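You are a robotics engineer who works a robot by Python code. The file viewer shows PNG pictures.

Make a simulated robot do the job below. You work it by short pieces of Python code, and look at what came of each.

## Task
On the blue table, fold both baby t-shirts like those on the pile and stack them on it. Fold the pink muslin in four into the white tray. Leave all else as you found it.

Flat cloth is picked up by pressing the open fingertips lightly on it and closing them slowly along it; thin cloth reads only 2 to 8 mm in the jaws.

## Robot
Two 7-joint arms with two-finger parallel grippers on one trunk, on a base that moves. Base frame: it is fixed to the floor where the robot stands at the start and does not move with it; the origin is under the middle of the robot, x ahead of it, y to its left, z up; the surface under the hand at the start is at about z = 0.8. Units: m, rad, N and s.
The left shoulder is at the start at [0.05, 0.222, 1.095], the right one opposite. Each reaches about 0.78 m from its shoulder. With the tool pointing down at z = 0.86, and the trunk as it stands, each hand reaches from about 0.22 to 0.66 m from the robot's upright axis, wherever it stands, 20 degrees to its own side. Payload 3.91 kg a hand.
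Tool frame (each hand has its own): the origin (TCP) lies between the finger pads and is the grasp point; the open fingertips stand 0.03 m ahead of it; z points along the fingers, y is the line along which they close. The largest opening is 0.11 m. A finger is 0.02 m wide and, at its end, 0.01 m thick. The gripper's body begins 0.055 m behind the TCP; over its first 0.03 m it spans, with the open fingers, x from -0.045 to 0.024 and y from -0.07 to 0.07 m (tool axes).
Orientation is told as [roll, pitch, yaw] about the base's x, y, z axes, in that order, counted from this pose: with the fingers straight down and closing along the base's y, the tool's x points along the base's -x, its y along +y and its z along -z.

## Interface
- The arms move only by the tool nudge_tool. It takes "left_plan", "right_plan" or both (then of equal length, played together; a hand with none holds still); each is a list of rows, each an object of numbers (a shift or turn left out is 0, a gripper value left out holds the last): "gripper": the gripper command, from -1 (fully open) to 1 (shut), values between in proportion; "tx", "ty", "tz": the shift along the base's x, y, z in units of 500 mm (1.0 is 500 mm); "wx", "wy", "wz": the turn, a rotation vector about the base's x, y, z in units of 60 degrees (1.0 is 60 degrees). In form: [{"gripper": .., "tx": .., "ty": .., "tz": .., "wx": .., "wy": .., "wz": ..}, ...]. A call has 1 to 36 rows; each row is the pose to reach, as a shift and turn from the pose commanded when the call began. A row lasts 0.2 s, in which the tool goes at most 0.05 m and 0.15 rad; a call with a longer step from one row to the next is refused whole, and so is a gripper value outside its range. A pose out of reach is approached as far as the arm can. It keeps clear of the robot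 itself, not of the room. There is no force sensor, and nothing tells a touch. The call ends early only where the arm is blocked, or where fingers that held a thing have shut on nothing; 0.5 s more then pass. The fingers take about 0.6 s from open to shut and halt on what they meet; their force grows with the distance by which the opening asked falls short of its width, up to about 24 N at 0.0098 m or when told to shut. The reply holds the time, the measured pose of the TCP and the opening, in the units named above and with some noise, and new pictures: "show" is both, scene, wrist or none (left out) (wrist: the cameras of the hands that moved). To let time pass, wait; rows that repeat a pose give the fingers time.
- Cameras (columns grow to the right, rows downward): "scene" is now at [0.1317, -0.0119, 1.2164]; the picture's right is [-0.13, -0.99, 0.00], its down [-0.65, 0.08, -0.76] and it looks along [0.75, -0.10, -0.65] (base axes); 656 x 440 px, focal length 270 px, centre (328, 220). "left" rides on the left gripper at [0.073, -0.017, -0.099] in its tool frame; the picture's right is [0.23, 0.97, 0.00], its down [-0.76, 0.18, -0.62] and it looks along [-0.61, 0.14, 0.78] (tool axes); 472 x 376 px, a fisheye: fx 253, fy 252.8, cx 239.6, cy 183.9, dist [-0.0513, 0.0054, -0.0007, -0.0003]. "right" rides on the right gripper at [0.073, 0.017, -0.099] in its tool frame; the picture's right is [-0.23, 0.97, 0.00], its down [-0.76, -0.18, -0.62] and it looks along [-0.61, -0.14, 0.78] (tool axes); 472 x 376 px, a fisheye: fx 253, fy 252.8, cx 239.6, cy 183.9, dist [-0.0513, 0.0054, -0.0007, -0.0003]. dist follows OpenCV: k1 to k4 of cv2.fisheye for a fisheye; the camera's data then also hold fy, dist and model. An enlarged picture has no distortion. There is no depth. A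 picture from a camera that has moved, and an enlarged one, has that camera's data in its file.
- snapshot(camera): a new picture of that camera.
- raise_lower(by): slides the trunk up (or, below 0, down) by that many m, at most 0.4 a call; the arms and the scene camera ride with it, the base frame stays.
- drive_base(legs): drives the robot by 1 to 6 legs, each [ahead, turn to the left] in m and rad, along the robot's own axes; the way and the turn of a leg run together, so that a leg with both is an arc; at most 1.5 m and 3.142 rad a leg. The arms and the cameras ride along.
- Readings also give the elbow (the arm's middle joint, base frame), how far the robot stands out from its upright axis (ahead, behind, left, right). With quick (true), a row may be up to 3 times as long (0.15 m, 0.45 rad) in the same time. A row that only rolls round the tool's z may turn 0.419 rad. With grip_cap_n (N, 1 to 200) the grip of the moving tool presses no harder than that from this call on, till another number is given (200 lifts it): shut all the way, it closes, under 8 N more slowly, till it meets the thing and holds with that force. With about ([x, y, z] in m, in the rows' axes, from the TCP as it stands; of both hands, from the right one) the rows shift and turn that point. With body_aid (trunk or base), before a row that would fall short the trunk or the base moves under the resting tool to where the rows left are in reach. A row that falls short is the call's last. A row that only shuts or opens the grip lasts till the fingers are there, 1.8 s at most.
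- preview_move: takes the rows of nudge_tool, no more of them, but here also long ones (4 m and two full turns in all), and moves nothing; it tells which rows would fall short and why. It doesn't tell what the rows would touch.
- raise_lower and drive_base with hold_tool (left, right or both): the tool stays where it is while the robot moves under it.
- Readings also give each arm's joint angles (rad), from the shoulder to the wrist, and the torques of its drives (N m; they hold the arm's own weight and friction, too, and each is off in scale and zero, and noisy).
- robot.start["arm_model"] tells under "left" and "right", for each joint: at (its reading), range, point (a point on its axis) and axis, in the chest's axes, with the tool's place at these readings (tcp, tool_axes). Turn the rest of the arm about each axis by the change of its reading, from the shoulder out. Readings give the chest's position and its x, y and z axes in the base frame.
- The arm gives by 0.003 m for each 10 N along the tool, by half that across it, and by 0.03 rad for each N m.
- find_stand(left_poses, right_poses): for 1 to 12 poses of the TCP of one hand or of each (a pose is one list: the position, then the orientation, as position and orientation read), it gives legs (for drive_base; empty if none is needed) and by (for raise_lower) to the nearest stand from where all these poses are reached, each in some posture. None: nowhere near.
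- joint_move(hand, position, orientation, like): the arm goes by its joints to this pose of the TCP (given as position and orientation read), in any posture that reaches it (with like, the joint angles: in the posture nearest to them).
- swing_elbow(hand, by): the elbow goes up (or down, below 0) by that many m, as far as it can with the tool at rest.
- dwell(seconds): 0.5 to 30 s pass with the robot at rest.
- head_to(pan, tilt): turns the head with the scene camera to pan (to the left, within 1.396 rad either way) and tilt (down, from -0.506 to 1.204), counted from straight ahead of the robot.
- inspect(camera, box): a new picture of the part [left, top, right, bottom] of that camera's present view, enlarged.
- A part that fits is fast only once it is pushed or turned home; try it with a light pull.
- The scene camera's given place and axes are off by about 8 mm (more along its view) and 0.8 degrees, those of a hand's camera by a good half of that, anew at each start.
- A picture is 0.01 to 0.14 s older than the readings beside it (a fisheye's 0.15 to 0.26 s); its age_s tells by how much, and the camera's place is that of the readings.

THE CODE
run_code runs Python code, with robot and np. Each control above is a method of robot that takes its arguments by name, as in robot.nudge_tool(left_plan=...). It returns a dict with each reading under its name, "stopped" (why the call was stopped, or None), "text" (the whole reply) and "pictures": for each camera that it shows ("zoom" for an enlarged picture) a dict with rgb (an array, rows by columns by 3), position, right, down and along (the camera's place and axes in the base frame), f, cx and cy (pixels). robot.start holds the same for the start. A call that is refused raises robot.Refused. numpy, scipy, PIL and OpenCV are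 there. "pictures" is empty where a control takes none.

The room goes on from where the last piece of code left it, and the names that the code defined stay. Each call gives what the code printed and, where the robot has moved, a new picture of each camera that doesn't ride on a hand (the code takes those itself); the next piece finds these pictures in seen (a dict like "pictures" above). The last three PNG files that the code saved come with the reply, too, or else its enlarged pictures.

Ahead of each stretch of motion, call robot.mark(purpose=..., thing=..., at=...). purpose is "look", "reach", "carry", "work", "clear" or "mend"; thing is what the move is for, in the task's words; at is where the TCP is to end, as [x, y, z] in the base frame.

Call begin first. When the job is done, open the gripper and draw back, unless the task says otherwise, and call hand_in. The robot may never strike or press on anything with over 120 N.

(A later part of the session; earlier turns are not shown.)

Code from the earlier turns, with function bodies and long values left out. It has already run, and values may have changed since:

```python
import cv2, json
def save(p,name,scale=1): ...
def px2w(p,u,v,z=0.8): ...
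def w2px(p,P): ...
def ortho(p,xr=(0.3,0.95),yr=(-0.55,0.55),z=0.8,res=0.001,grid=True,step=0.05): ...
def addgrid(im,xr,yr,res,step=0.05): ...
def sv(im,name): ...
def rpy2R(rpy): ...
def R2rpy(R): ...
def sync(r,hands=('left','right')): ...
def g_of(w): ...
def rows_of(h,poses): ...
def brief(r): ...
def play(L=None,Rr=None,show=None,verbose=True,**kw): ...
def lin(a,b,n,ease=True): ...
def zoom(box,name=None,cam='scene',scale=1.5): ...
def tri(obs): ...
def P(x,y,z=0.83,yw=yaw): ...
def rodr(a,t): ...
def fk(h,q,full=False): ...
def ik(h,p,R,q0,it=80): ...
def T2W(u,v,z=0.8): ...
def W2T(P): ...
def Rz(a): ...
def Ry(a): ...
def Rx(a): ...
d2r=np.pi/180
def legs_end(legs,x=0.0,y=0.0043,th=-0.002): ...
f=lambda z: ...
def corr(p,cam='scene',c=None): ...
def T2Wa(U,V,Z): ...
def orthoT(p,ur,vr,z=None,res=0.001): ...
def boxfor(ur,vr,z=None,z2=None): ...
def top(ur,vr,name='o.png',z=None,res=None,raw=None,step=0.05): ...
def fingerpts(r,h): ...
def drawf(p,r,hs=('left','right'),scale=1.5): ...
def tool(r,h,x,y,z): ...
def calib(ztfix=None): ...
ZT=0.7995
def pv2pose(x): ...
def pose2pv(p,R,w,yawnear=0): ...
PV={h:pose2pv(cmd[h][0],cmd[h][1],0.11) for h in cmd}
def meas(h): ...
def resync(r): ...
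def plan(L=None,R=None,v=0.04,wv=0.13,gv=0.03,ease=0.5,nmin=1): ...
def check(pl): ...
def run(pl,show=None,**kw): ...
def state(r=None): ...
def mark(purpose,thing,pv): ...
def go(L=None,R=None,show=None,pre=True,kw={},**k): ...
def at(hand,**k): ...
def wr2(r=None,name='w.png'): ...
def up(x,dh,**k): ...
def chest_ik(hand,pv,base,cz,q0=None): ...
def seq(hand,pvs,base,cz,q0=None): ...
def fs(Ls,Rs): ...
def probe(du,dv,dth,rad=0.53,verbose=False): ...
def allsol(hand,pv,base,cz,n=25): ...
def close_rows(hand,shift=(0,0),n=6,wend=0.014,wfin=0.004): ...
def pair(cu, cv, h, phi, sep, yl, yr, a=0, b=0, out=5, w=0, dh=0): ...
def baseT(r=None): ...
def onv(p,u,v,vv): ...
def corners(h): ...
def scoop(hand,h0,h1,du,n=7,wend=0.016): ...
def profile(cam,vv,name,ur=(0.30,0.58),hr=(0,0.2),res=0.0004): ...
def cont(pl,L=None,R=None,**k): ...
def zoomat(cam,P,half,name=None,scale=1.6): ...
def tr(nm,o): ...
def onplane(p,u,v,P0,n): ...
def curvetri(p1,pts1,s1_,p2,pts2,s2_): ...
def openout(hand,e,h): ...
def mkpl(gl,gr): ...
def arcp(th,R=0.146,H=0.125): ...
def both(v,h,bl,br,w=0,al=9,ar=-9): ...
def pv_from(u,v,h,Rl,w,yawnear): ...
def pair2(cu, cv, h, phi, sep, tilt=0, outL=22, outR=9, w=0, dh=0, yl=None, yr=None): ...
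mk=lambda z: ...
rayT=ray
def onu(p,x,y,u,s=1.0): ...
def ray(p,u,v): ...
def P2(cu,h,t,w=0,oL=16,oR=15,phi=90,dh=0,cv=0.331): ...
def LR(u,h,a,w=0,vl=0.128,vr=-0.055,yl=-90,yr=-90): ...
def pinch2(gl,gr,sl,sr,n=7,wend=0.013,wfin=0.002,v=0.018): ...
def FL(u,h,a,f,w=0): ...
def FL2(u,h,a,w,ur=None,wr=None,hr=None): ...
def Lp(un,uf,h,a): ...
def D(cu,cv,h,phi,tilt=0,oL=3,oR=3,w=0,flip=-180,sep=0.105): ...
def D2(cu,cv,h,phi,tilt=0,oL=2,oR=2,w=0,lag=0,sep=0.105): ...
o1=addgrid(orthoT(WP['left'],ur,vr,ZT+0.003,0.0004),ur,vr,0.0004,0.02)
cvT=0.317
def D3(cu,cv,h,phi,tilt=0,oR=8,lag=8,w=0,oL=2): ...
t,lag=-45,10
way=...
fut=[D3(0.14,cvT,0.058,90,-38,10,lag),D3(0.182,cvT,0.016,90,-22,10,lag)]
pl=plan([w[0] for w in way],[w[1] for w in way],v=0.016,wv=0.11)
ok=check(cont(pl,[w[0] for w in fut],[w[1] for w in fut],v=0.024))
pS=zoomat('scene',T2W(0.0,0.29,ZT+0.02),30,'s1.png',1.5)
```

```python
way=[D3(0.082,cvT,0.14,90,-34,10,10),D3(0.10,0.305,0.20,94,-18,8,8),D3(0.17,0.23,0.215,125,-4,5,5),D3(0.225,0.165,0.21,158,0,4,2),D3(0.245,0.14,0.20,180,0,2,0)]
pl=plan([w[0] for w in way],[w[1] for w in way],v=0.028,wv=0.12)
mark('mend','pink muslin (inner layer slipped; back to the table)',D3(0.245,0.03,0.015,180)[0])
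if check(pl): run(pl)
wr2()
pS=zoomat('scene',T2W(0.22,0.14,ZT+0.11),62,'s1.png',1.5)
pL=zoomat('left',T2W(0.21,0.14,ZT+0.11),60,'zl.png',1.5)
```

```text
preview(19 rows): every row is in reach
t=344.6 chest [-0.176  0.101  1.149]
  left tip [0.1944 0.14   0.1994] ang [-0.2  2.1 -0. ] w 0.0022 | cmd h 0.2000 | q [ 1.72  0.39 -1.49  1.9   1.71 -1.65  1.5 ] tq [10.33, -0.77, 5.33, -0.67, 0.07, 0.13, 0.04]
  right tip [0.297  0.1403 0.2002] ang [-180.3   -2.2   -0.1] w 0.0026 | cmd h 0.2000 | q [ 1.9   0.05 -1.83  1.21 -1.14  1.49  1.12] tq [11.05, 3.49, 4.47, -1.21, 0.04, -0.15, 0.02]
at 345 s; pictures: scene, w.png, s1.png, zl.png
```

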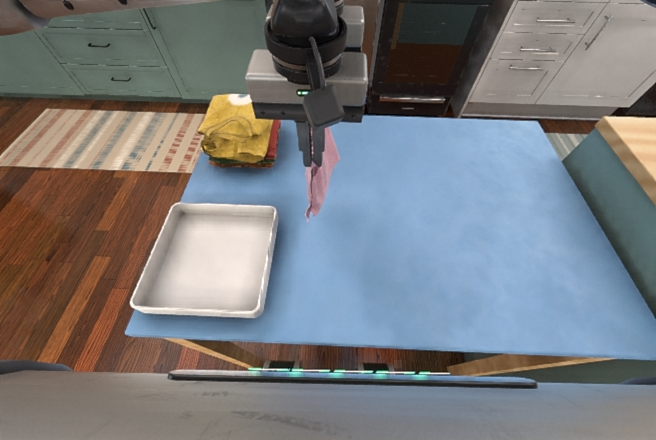

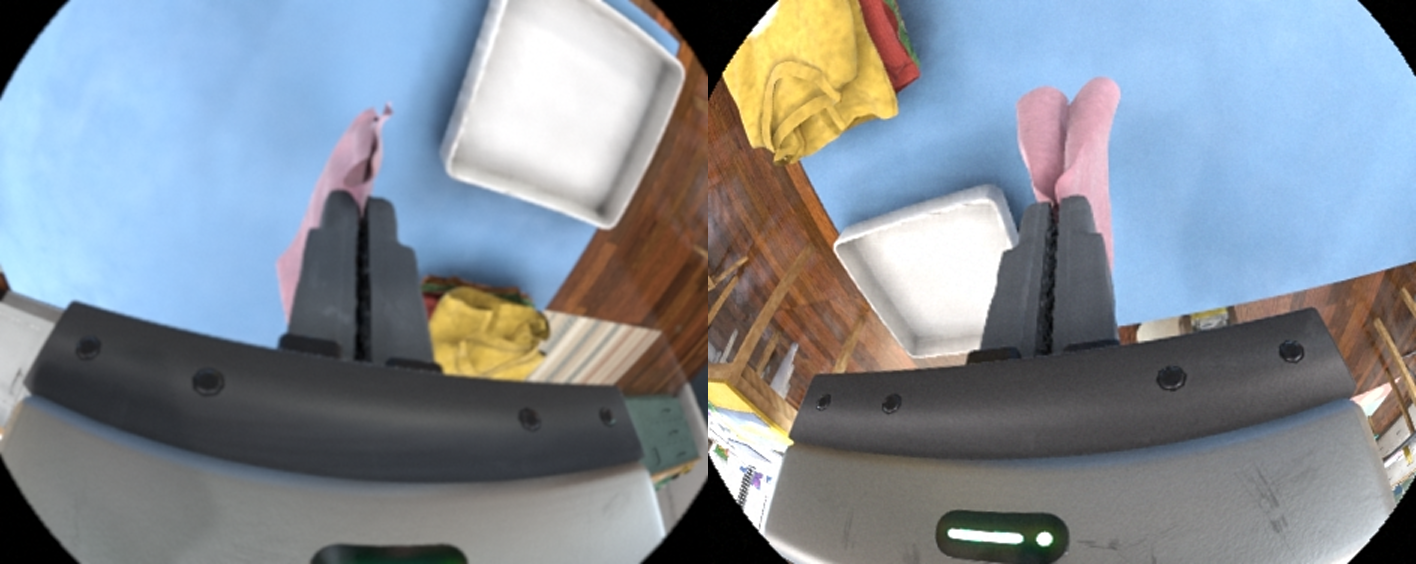

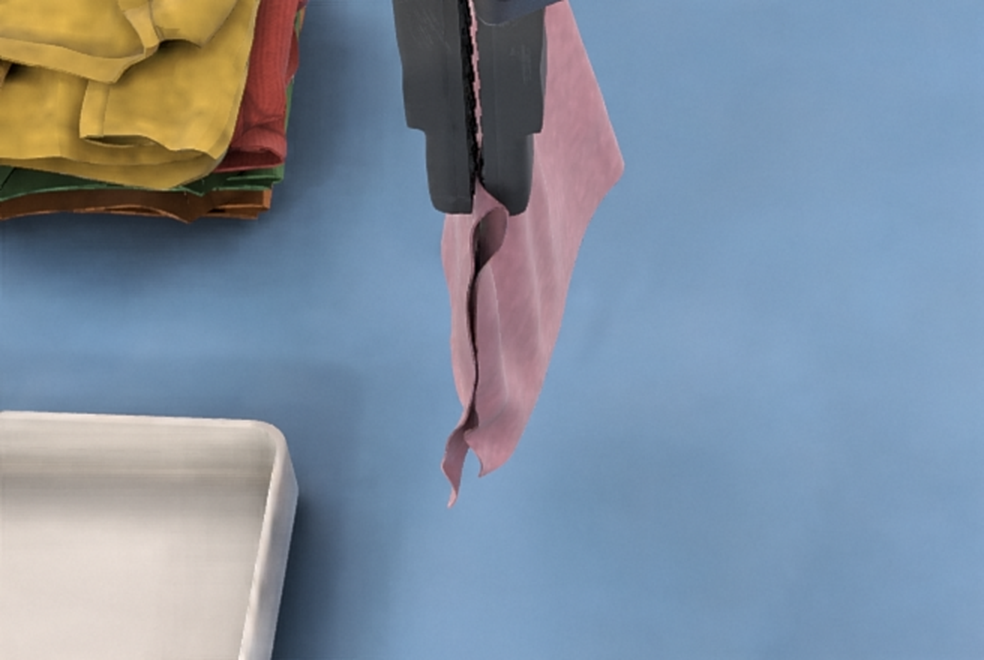

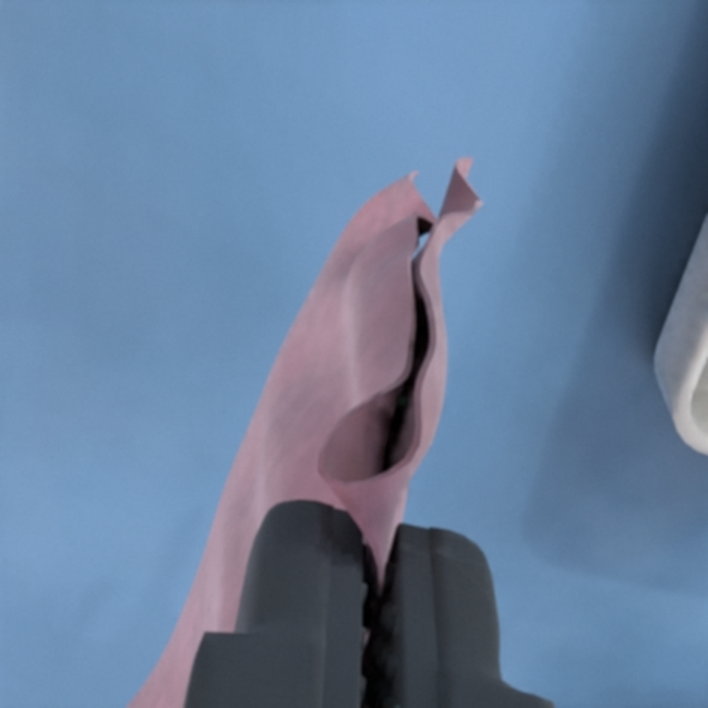

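```python
def D4(v,h,t,w=0): return D3(0.245,v,h,180,t,2,0,w)
way=[D4(0.138,0.15,4),D4(0.118,0.115,9),D4(0.065,0.07,14),D4(0.02,0.028,16),D4(0.008,0.014,16)]
pl=plan([w[0] for w in way],[w[1] for w in way],v=0.024)
rel=[D4(0.006,0.014,15,0.018),D4(-0.004,0.017,12,0.026),D4(-0.012,0.032,8,0.03),D4(-0.008,0.055,4,0.034)]
pl={'left':np.vstack([pl['left']]+[w[0] for w in rel]),'right':np.vstack([pl['right']]+[w[1] for w in rel])}
if check(pl): run(pl)
wr2()
pS=top((0.1,0.4),(-0.12,0.24),'t.png',z=ZT+0.004,step=0.02)
pL=zoomat('left',T2W(0.19,0.09,ZT+0.005),70,'zl.png',1.5)
```

```text
preview(16 rows): every row is in reach
t=349.0 chest [-0.176  0.101  1.149]
  left tip [ 0.1937 -0.0085  0.0556] ang [-0.1  2.2  3.9] w 0.0340 | cmd h 0.0550 | q [ 1.48 -0.17 -1.73  1.39  1.47 -1.48  1.55] tq [11.23, -0.99, 5.03, 0.93, -0.01, 0.11, 0.11]
  right tip [ 0.2964 -0.0089  0.055 ] ang [-180.1   -2.1    4.2] w 0.0340 | cmd h 0.0550 | q [ 1.7   0.51 -2.01  1.57 -1.37  1.16  1.  ] tq [10.22, 0.58, 4.99, -0.52, 0.17, -0.08, -0.02]
at 349 s; pictures: scene, w.png, t.png, zl.png
```

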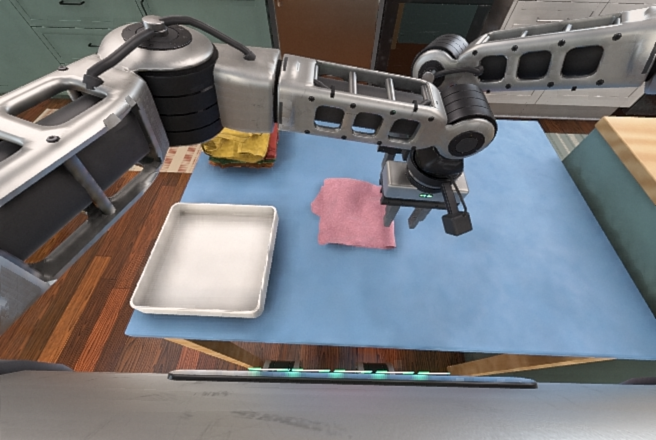

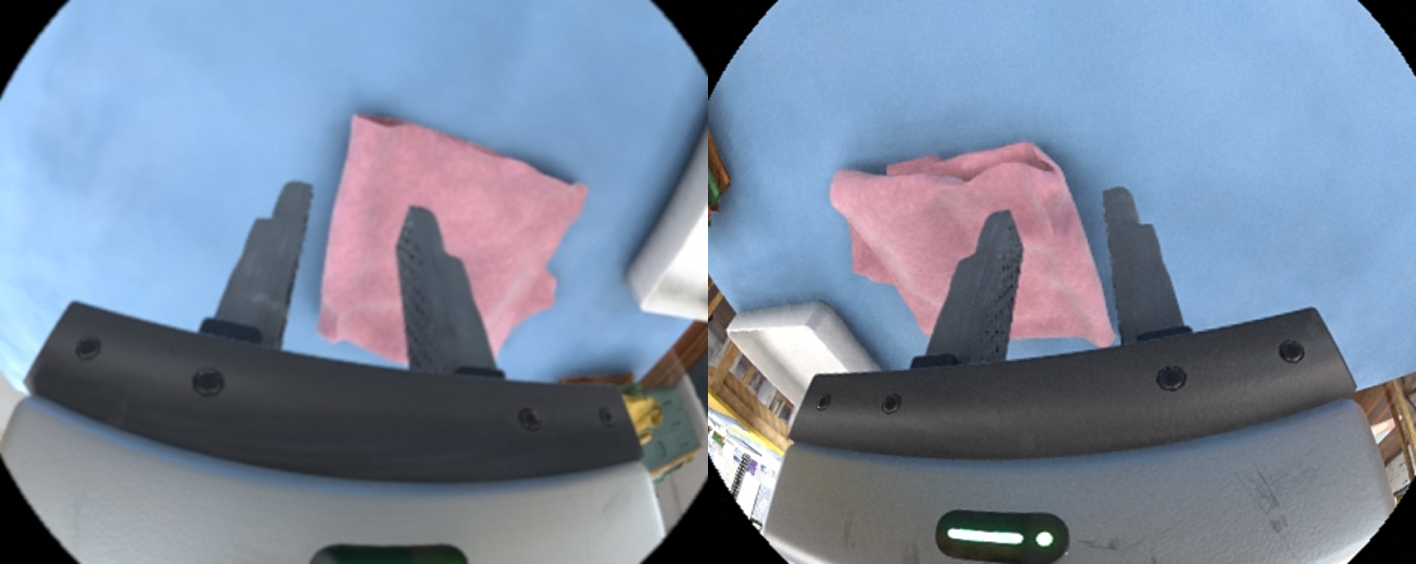

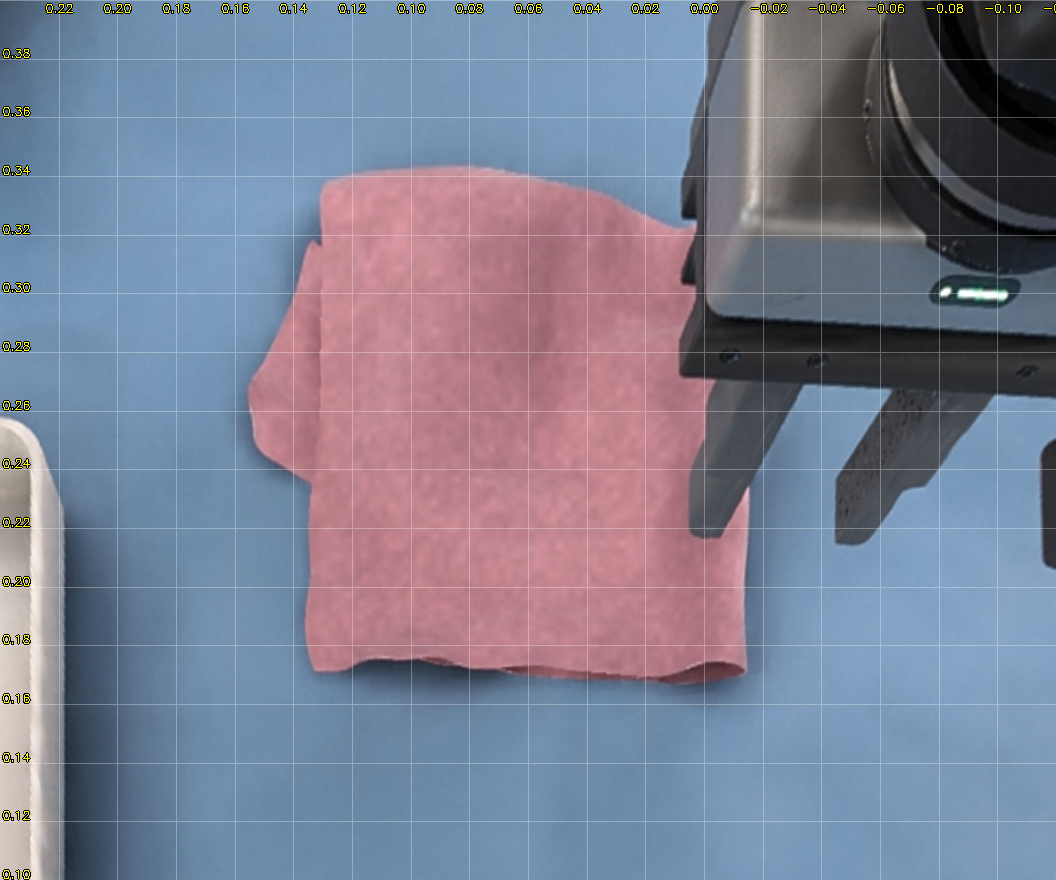

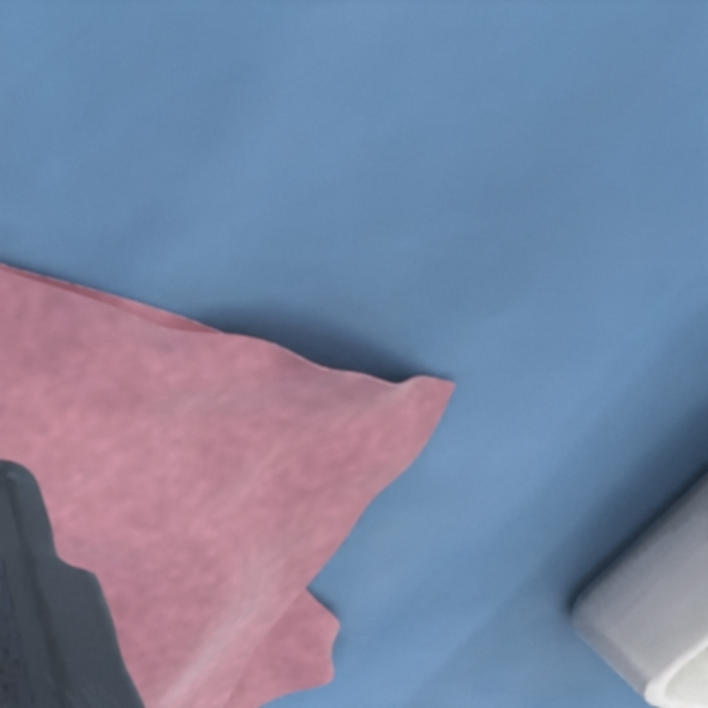

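```python
pS2=zoomat('scene',T2W(0.18,0.11,ZT+0.005),22,'s1.png',1.4)
L=[[0.188,0.08,0.07,-22,2,2,0.038],[0.178,0.19,0.085,-60,0,0,0.04],[0.172,0.262,0.085,-90,0,0,0.04]]
R=[[0.285,0.0,0.062,-195,-1,3,0.034],[0.235,0.06,0.062,-228,0,2,0.036],[0.176,0.125,0.05,-257,0,1,0.036]]
pl=plan(L,R,v=0.035,wv=0.135)
mark('mend','pink muslin (top corner, to reopen it)',[0.18,0.125,0.003,-257,0,0,0])
ok=check(pl); check(cont(pl,[L[-1]],[[0.176,0.125,0.002,-257,0,1,0.036]],v=0.04))
if ok: run(pl)
wr2()
pR=zoomat('right',T2W(0.18,0.115,ZT+0.005),45,'zr.png',1.5)
pL2=zoomat('left',T2W(0.18,0.125,ZT+0.005),45,'zl.png',1.5)
```

```text
preview(13 rows): every row is in reach
preview(16 rows): every row is in reach
t=352.1 chest [-0.176  0.101  1.151]
  left tip [0.1724 0.2618 0.0845] ang [-89.8   0.2   0. ] w 0.0400 | cmd h 0.0850 | q [ 1.6   0.82 -1.78  2.16  1.48 -1.4  -0.24] tq [9.21, -0.31, 4.4, 1.06, 0.03, 0.07, 0.04]
  right tip [0.1765 0.1249 0.0498] ang [-256.9    0.     1.1] w 0.0340 | cmd h 0.0500 | q [ 1.77  0.13 -2.05  1.82 -1.47  1.07  2.98] tq [9.3, 1.51, 4.52, -0.32, -0.02, 0.01, 0.04]
at 352 s; pictures: scene, w.png, zr.png, zl.png
```

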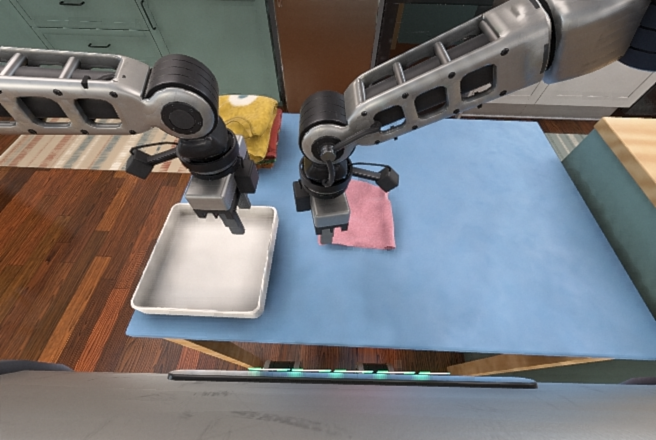

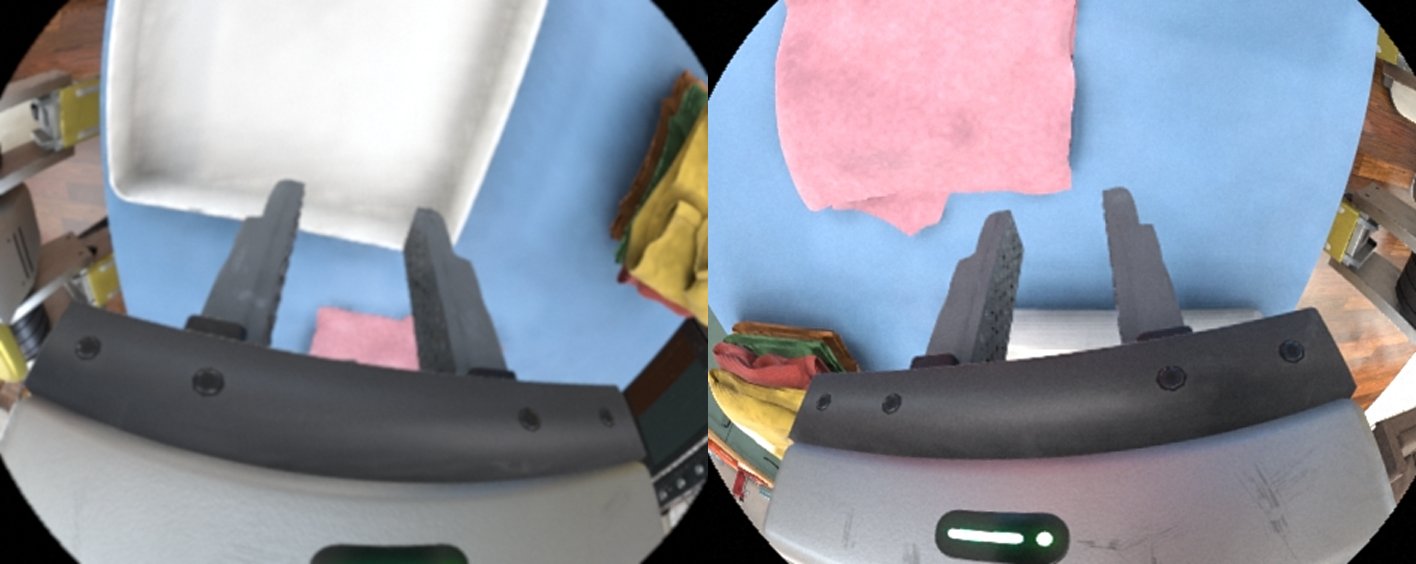

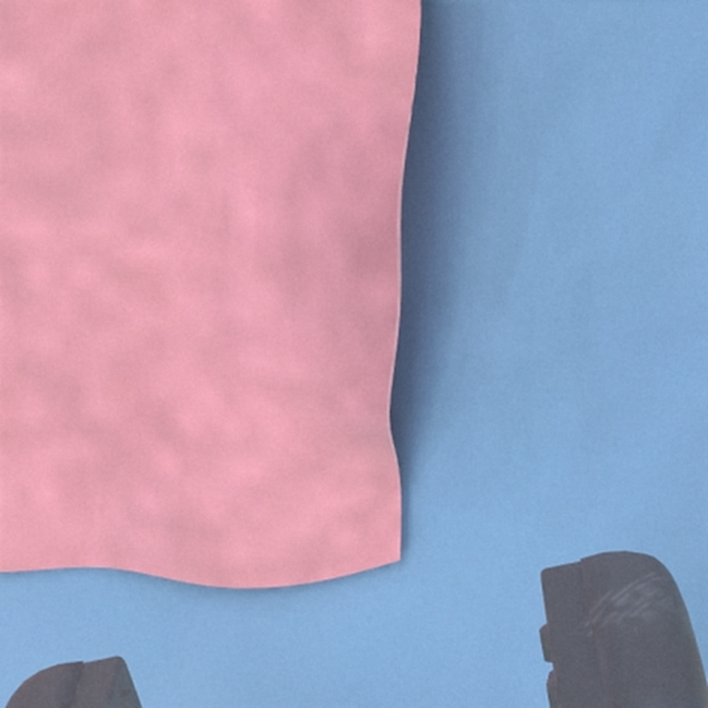

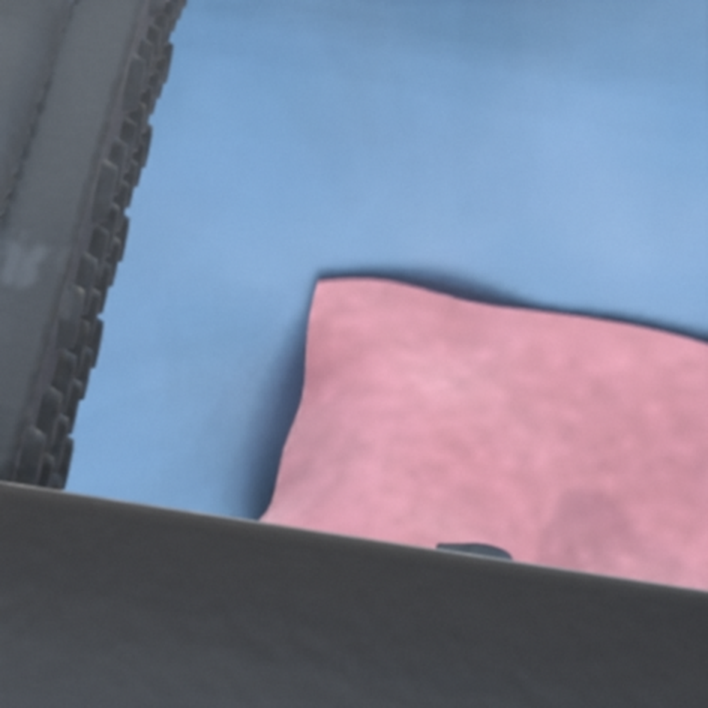

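```python
c=tr('corner',[(pR,400,562,1.5),(pL2,318,281,1.5),(pL,455,383,1.5)])
gr=[c[0]+0.003,c[1]-0.013,0.0012,-257,0,0,0.036]; print(np.round(gr,4))
pl=plan(None,[up(gr,0.016),up(gr,0.005),gr],v=0.018)
keep=dict(PV); PV['right']=np.array(gr,float); n_=np.array([np.cos(13*d2r),np.sin(13*d2r)])
cl=close_rows('right',n_*0.015,n=6,wend=0.013,wfin=0.002); PV.update(keep)
pl={'right':np.vstack([pl['right'],cl])}
e=cl[-1]
pl=cont(pl,None,[up(e,0.018),up(e,0.05,dv=-0.012,yaw=-243)],v=0.02)
if check(pl): run(pl)
wr2()
pS=top((0.1,0.4),(-0.12,0.24),'t.png',z=ZT+0.004,step=0.02)
pR=zoomat('right',T2W(0.19,0.11,ZT+0.03),60,'zr.png',1.4)
```

```text
corner [0.173  0.1342 0.003 ] [array([18. , -3.2]), array([ 9.4, -0.2]), array([-0.7,  2.9])]
[   0.176     0.1212    0.0012 -257.        0.        0.        0.036 ]
preview(16 rows): every row is in reach
t=355.6 chest [-0.176  0.101  1.151]
  left tip [0.1723 0.2615 0.0845] ang [-89.9   0.2  -0.1] w 0.0400 | cmd h 0.0850 | q [ 1.6   0.82 -1.78  2.16  1.48 -1.4  -0.24] tq [9.22, -0.63, 4.45, 0.95, 0.09, 0.09, 0.07]
  right tip [0.1912 0.1127 0.0514] ang [-243.1   -0.1    0.1] w 0.0019 | cmd h 0.0512 | q [ 1.76  0.17 -2.05  1.79 -1.47  1.1   2.68] tq [9.46, 1.86, 4.61, -0.19, -0.02, 0.04, -0.04]
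at 356 s; pictures: scene, w.png, t.png, zr.png
```

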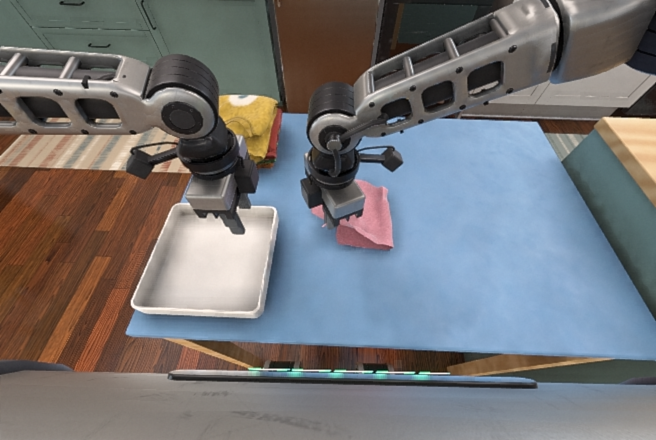

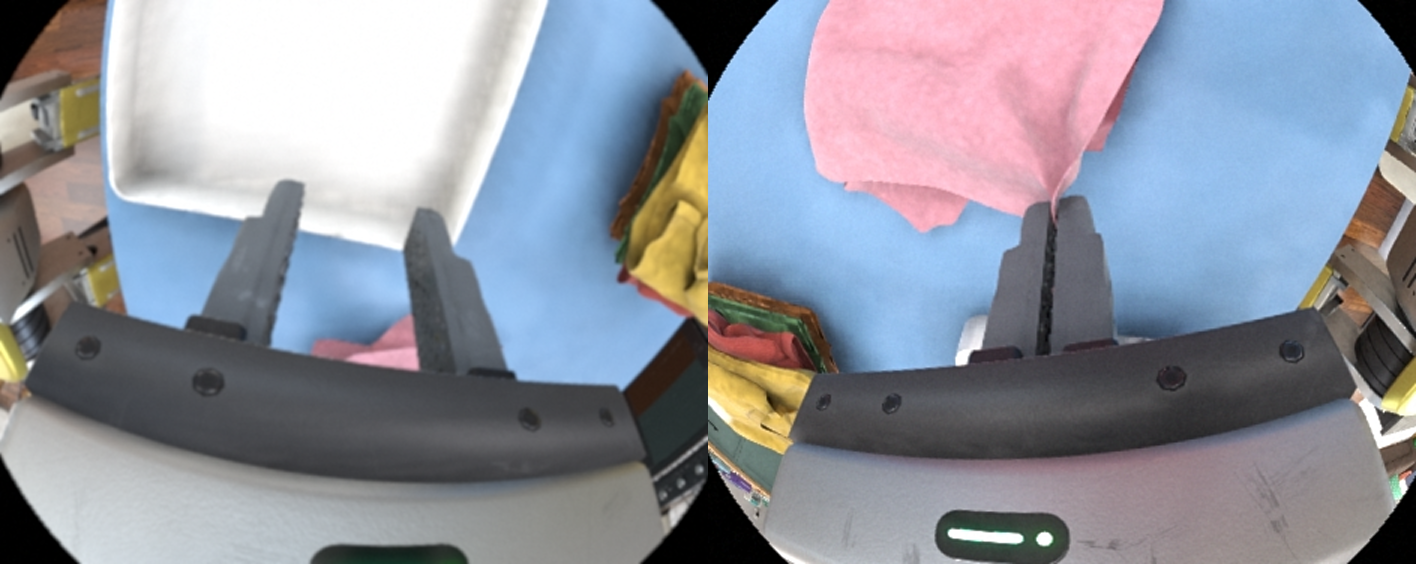

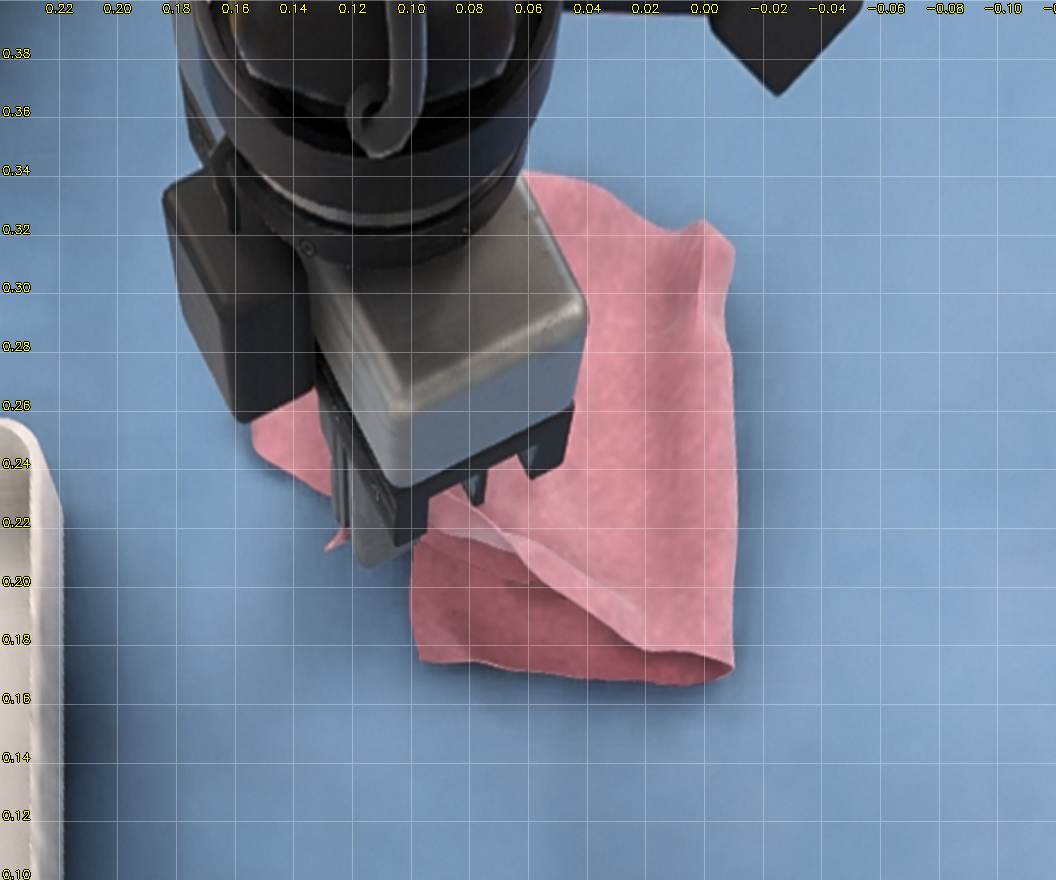

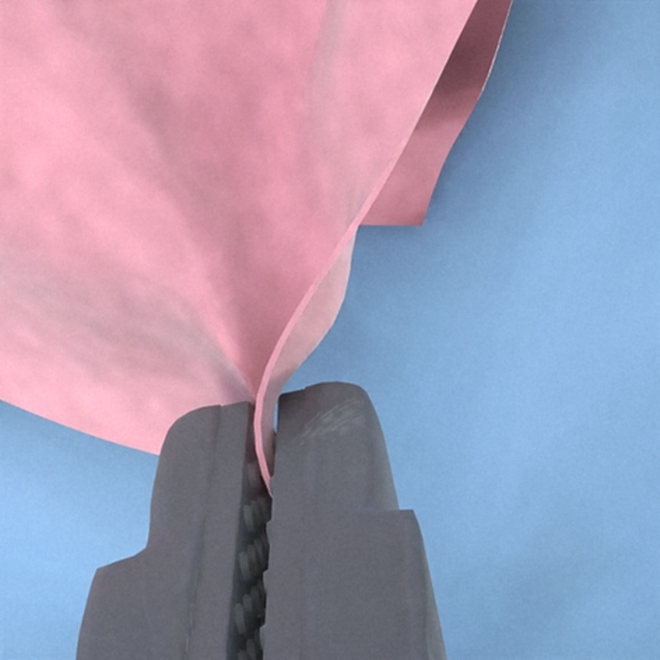

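```python
R=[[0.19,0.065,0.098,-243,0,8,0],[0.186,-0.01,0.122,-240,0,20,0],[0.18,-0.08,0.095,-238,0,32,0],[0.176,-0.118,0.055,-236,0,38,0],[0.175,-0.128,0.032,-235,0,40,0]]
L=[[0.172,0.255,0.085,-90,0,0,0.04],[0.174,0.215,0.085,-90,0,0,0.038],[0.177,0.15,0.075,-88,0,0,0.036],[0.179,0.10,0.06,-86,0,0,0.036],[0.18,0.086,0.05,-86,0,0,0.036]]
pl=plan(L,R,v=0.028)
relR=[[0.175,-0.130,0.031,-235,0,40,0.018],[0.175,-0.140,0.033,-233,0,38,0.034],[0.175,-0.156,0.045,-228,0,34,0.04],[0.176,-0.166,0.064,-222,0,30,0.04]]
pl={'left':np.vstack([pl['left']]+[L[-1]]*4),'right':np.vstack([pl['right']]+relR)}
if check(pl): run(pl)
wr2()
pS=top((0.1,0.4),(-0.2,0.2),'t.png',z=ZT+0.003,step=0.02)
```

```text
preview(17 rows): every row is in reach
t=359.5 chest [-0.176  0.101  1.151]
  left tip [0.1802 0.0861 0.0493] ang [-86.2  -0.1   0.2] w 0.0370 | cmd h 0.0500 | q [ 1.49  0.19 -1.76  1.78  1.46 -1.39  0.08] tq [11.21, -0.35, 5.16, 0.89, 0.08, 0.03, 0.06]
  right tip [ 0.1767 -0.1669  0.0644] ang [-221.8   -0.    29.9] w 0.0400 | cmd h 0.0640 | q [ 1.66  1.45 -2.01  2.   -1.2   1.    1.1 ] tq [5.7, -0.59, 4.77, 0.83, 0.26, -0.2, 0.03]
at 359 s; pictures: scene, w.png, t.png
```

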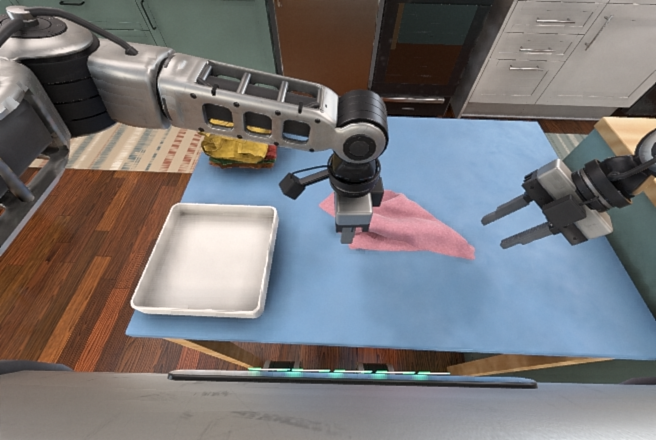

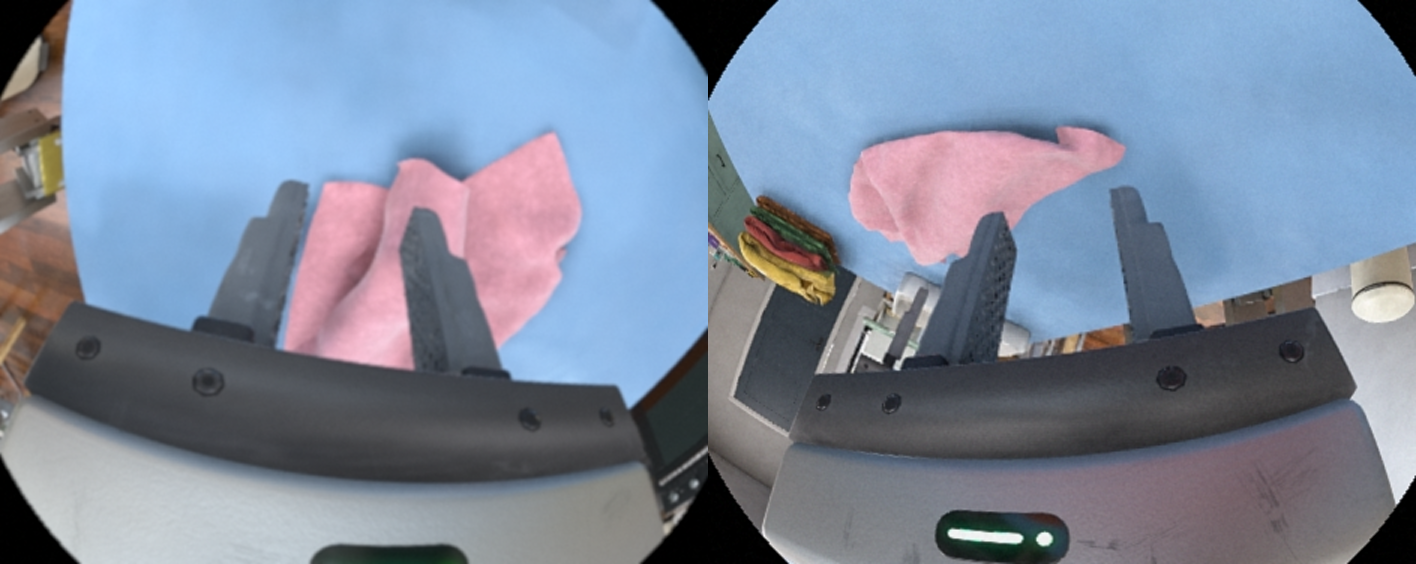

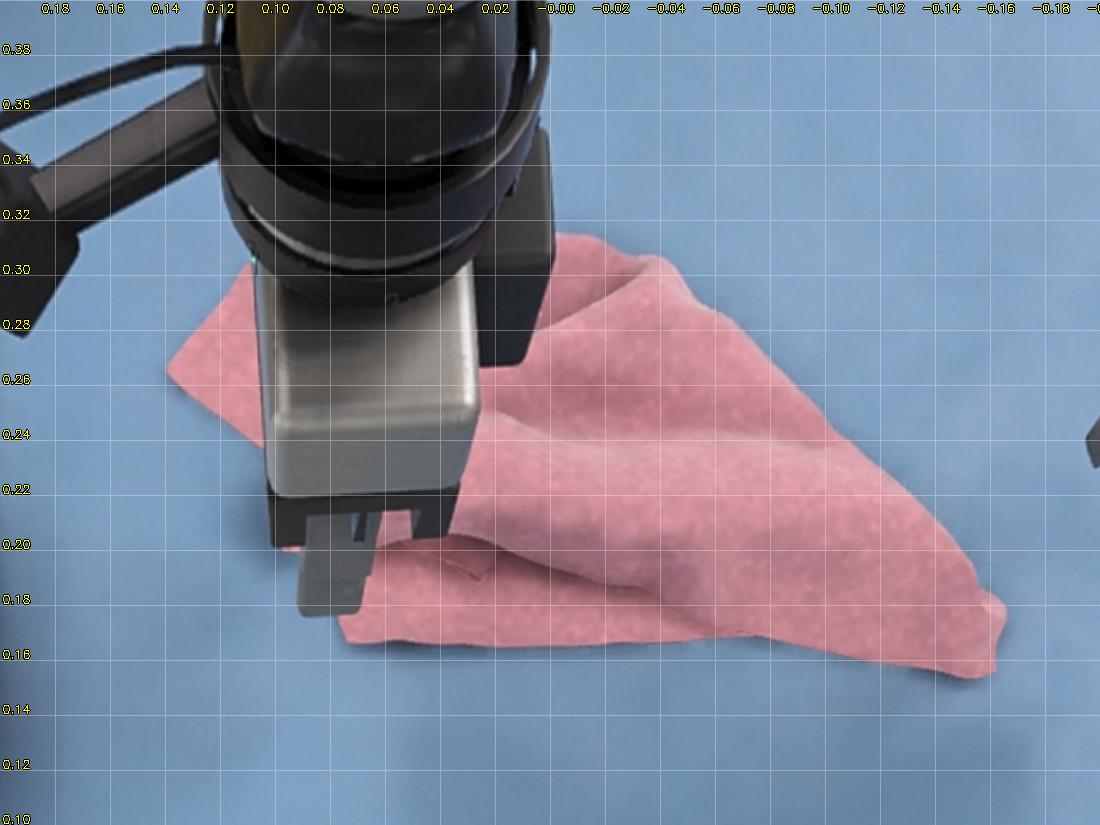

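```python
pS2=zoomat('scene',T2W(0.17,-0.15,ZT+0.005),20,'s1.png',1.4)
pR=zoomat('right',T2W(0.17,-0.15,ZT+0.005),36,'zr.png',1.5)
pL=zoomat('left',T2W(0.18,0.07,ZT+0.005),50,'zl.png',1.4)
```

```text
at 359 s; pictures: s1.png, zr.png, zl.png
```

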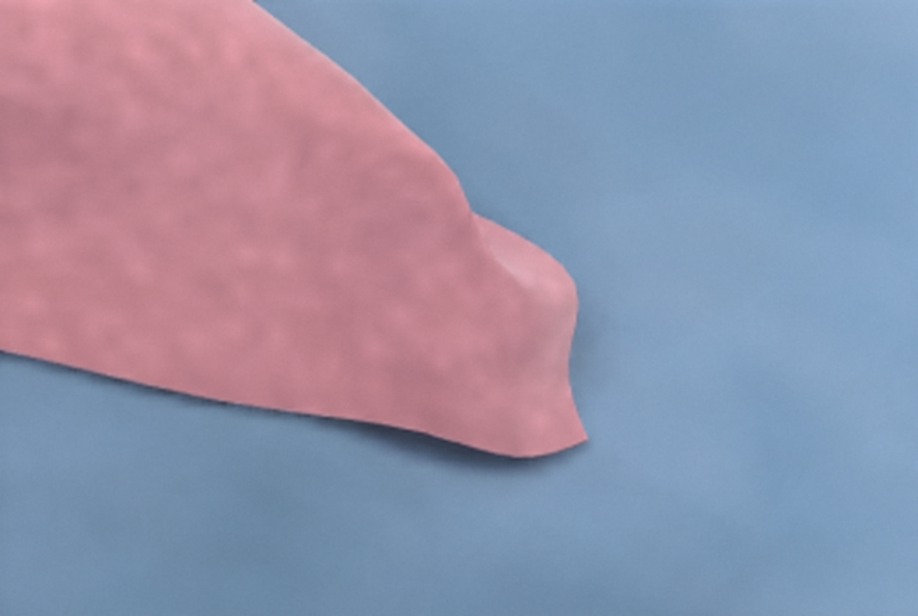

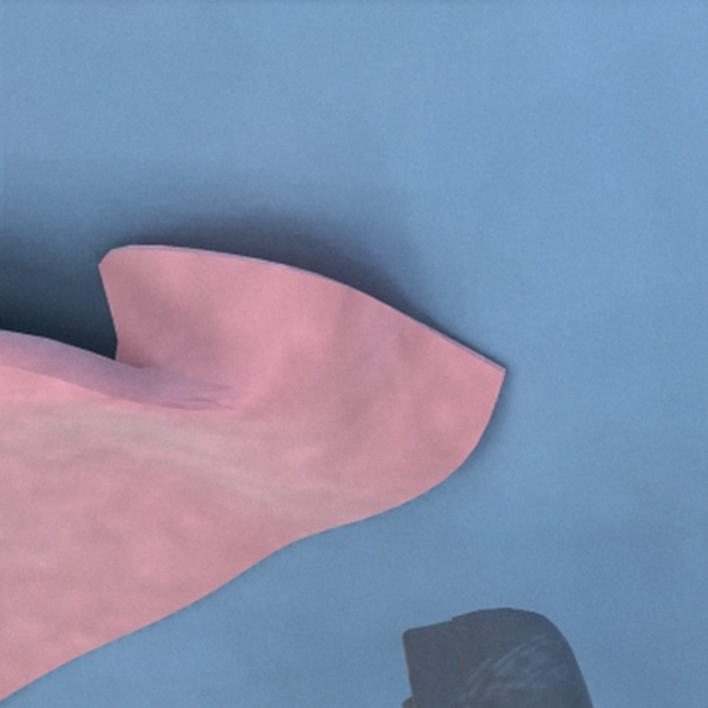

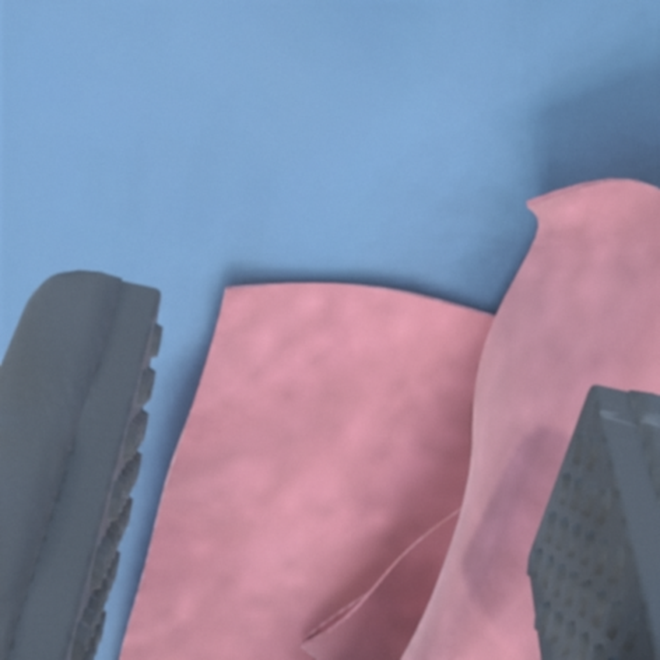

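```python
pS3=zoomat('scene',T2W(0.19,-0.05,ZT+0.005),36,'s1.png',1.6)
pR3=zoomat('right',T2W(0.22,-0.08,ZT+0.005),75,'zr.png',1.6)
tr('right corner',[(pS2,588,438,1.4),(pR,506,370,1.5)])
tr('side edge turn',[(pS2,470,212,1.4),(pR,100,262,1.5)])
tr('left corner',[(pL,227,287,1.4),(pS,0,0,1)][:1]+[(pL,227,287,1.4)]) if False else None
o,e=rayT(pL,227,287,1.4); print('left corner',np.round(o+e*(0.002-o[2])/e[2],4))
```

```text
right corner [ 0.1581 -0.1617  0.0022] [array([ -9. , -10.9]), array([16.8,  2.3])]
side edge turn [ 0.1895 -0.1512  0.0076] [array([-15.5, -27. ]), array([40.8,  4.7])]
left corner [0.1652 0.0737 0.002 ]
at 359 s; pictures: s1.png, zr.png
```

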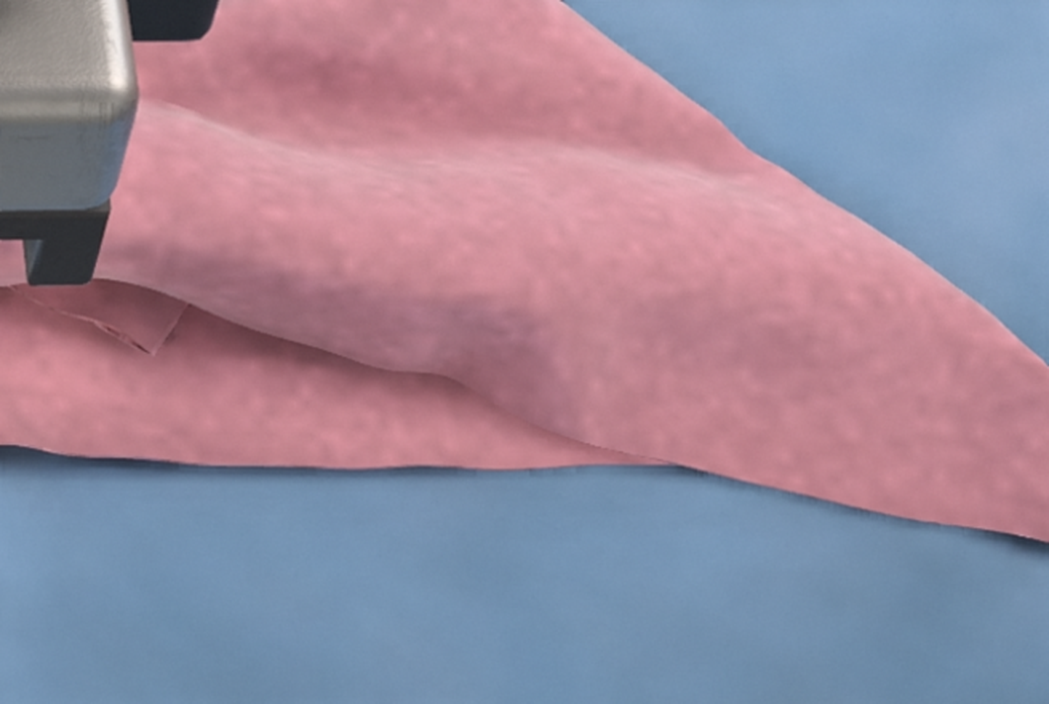

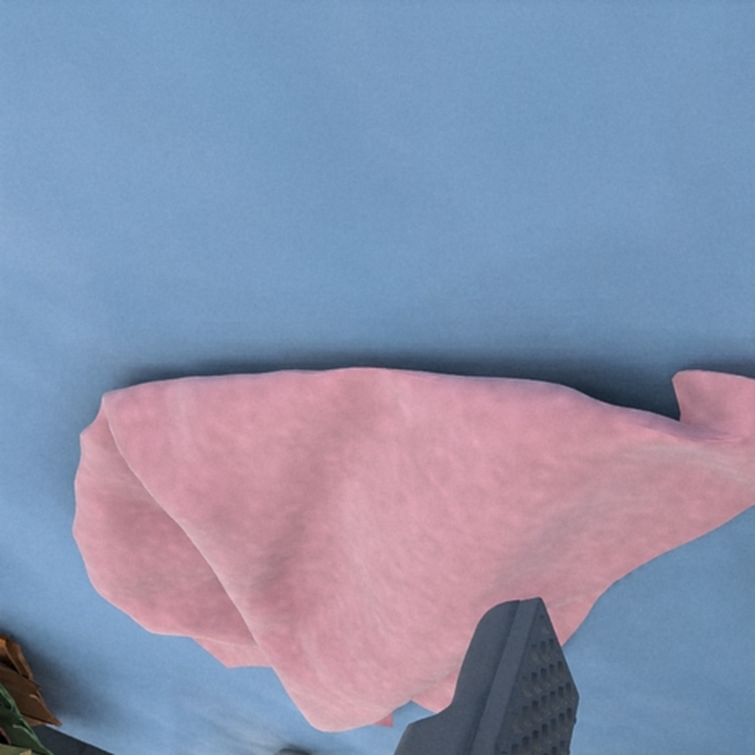

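```python
yr=-32; nr=np.array([np.cos((90+yr)*d2r),np.sin((90+yr)*d2r)])
cR=np.array([0.157,-0.162])+nr*0.006
gr=[cR[0],cR[1],0.0,yr,0,0,0.038]; gl=[0.1695,0.0605,0.0,-88,0,0,0.038]
R=[[0.178,-0.166,0.075,-170,0,18,0.04],[0.172,-0.163,0.065,-100,0,6,0.038],up(gr,0.04,yaw=yr-6)]
L=[[0.178,0.08,0.049,-87,0,0,0.037],[0.174,0.07,0.046,-87,0,0,0.038],up(gl,0.04)]
pl=plan(L,R,v=0.035,wv=0.14,ease=0.4)
keep=dict(PV); PV['left']=pl['left'][-1]; PV['right']=pl['right'][-1]
p2=pinch2(gl,gr,(0.016,0.0),nr*0.016,n=6); PV.update(keep)
mark('mend','pink muslin (two corners, to spread it again)',gr)
if check(pl): run(pl)
pR=zoomat('right',T2W(0.165,-0.15,ZT+0.003),55,None); pL=zoomat('left',T2W(0.18,0.06,ZT+0.003),55,None)
a_=addgrid(orthoT(pL,(0.13,0.23),(0.0,0.11),ZT+0.002,0.00022),(0.13,0.23),(0.0,0.11),0.00022,0.01)
b_=addgrid(orthoT(pR,(0.13,0.23),(-0.20,-0.09),ZT+0.002,0.00022),(0.13,0.23),(-0.20,-0.09),0.00022,0.01)
sv(np.hstack([a_,b_]),'o.png'); check(p2)
```

```text
preview(25 rows): right hand would fall short: row 25 (row 25: joint 6, 7 at its end (1 is at the shoulder); short by 0.001 m and 1.152 rad; another posture of the arm reaches the last pose; with body_aid the robot looks for a place from which the rows are in reach)
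preview(11 rows): right hand would fall short: row 1, 2, 3, 4, 5, 6, 7, 8, 9, 10, 11 (row 1: joint 6, 7 at its end (1 is at the shoulder); short by 0.014 m and 1.117 rad; another posture of the arm reaches the last pose; with body_aid the robot looks for a place from which the rows are in reach)
at 359 s; pictures: scene, o.png
```

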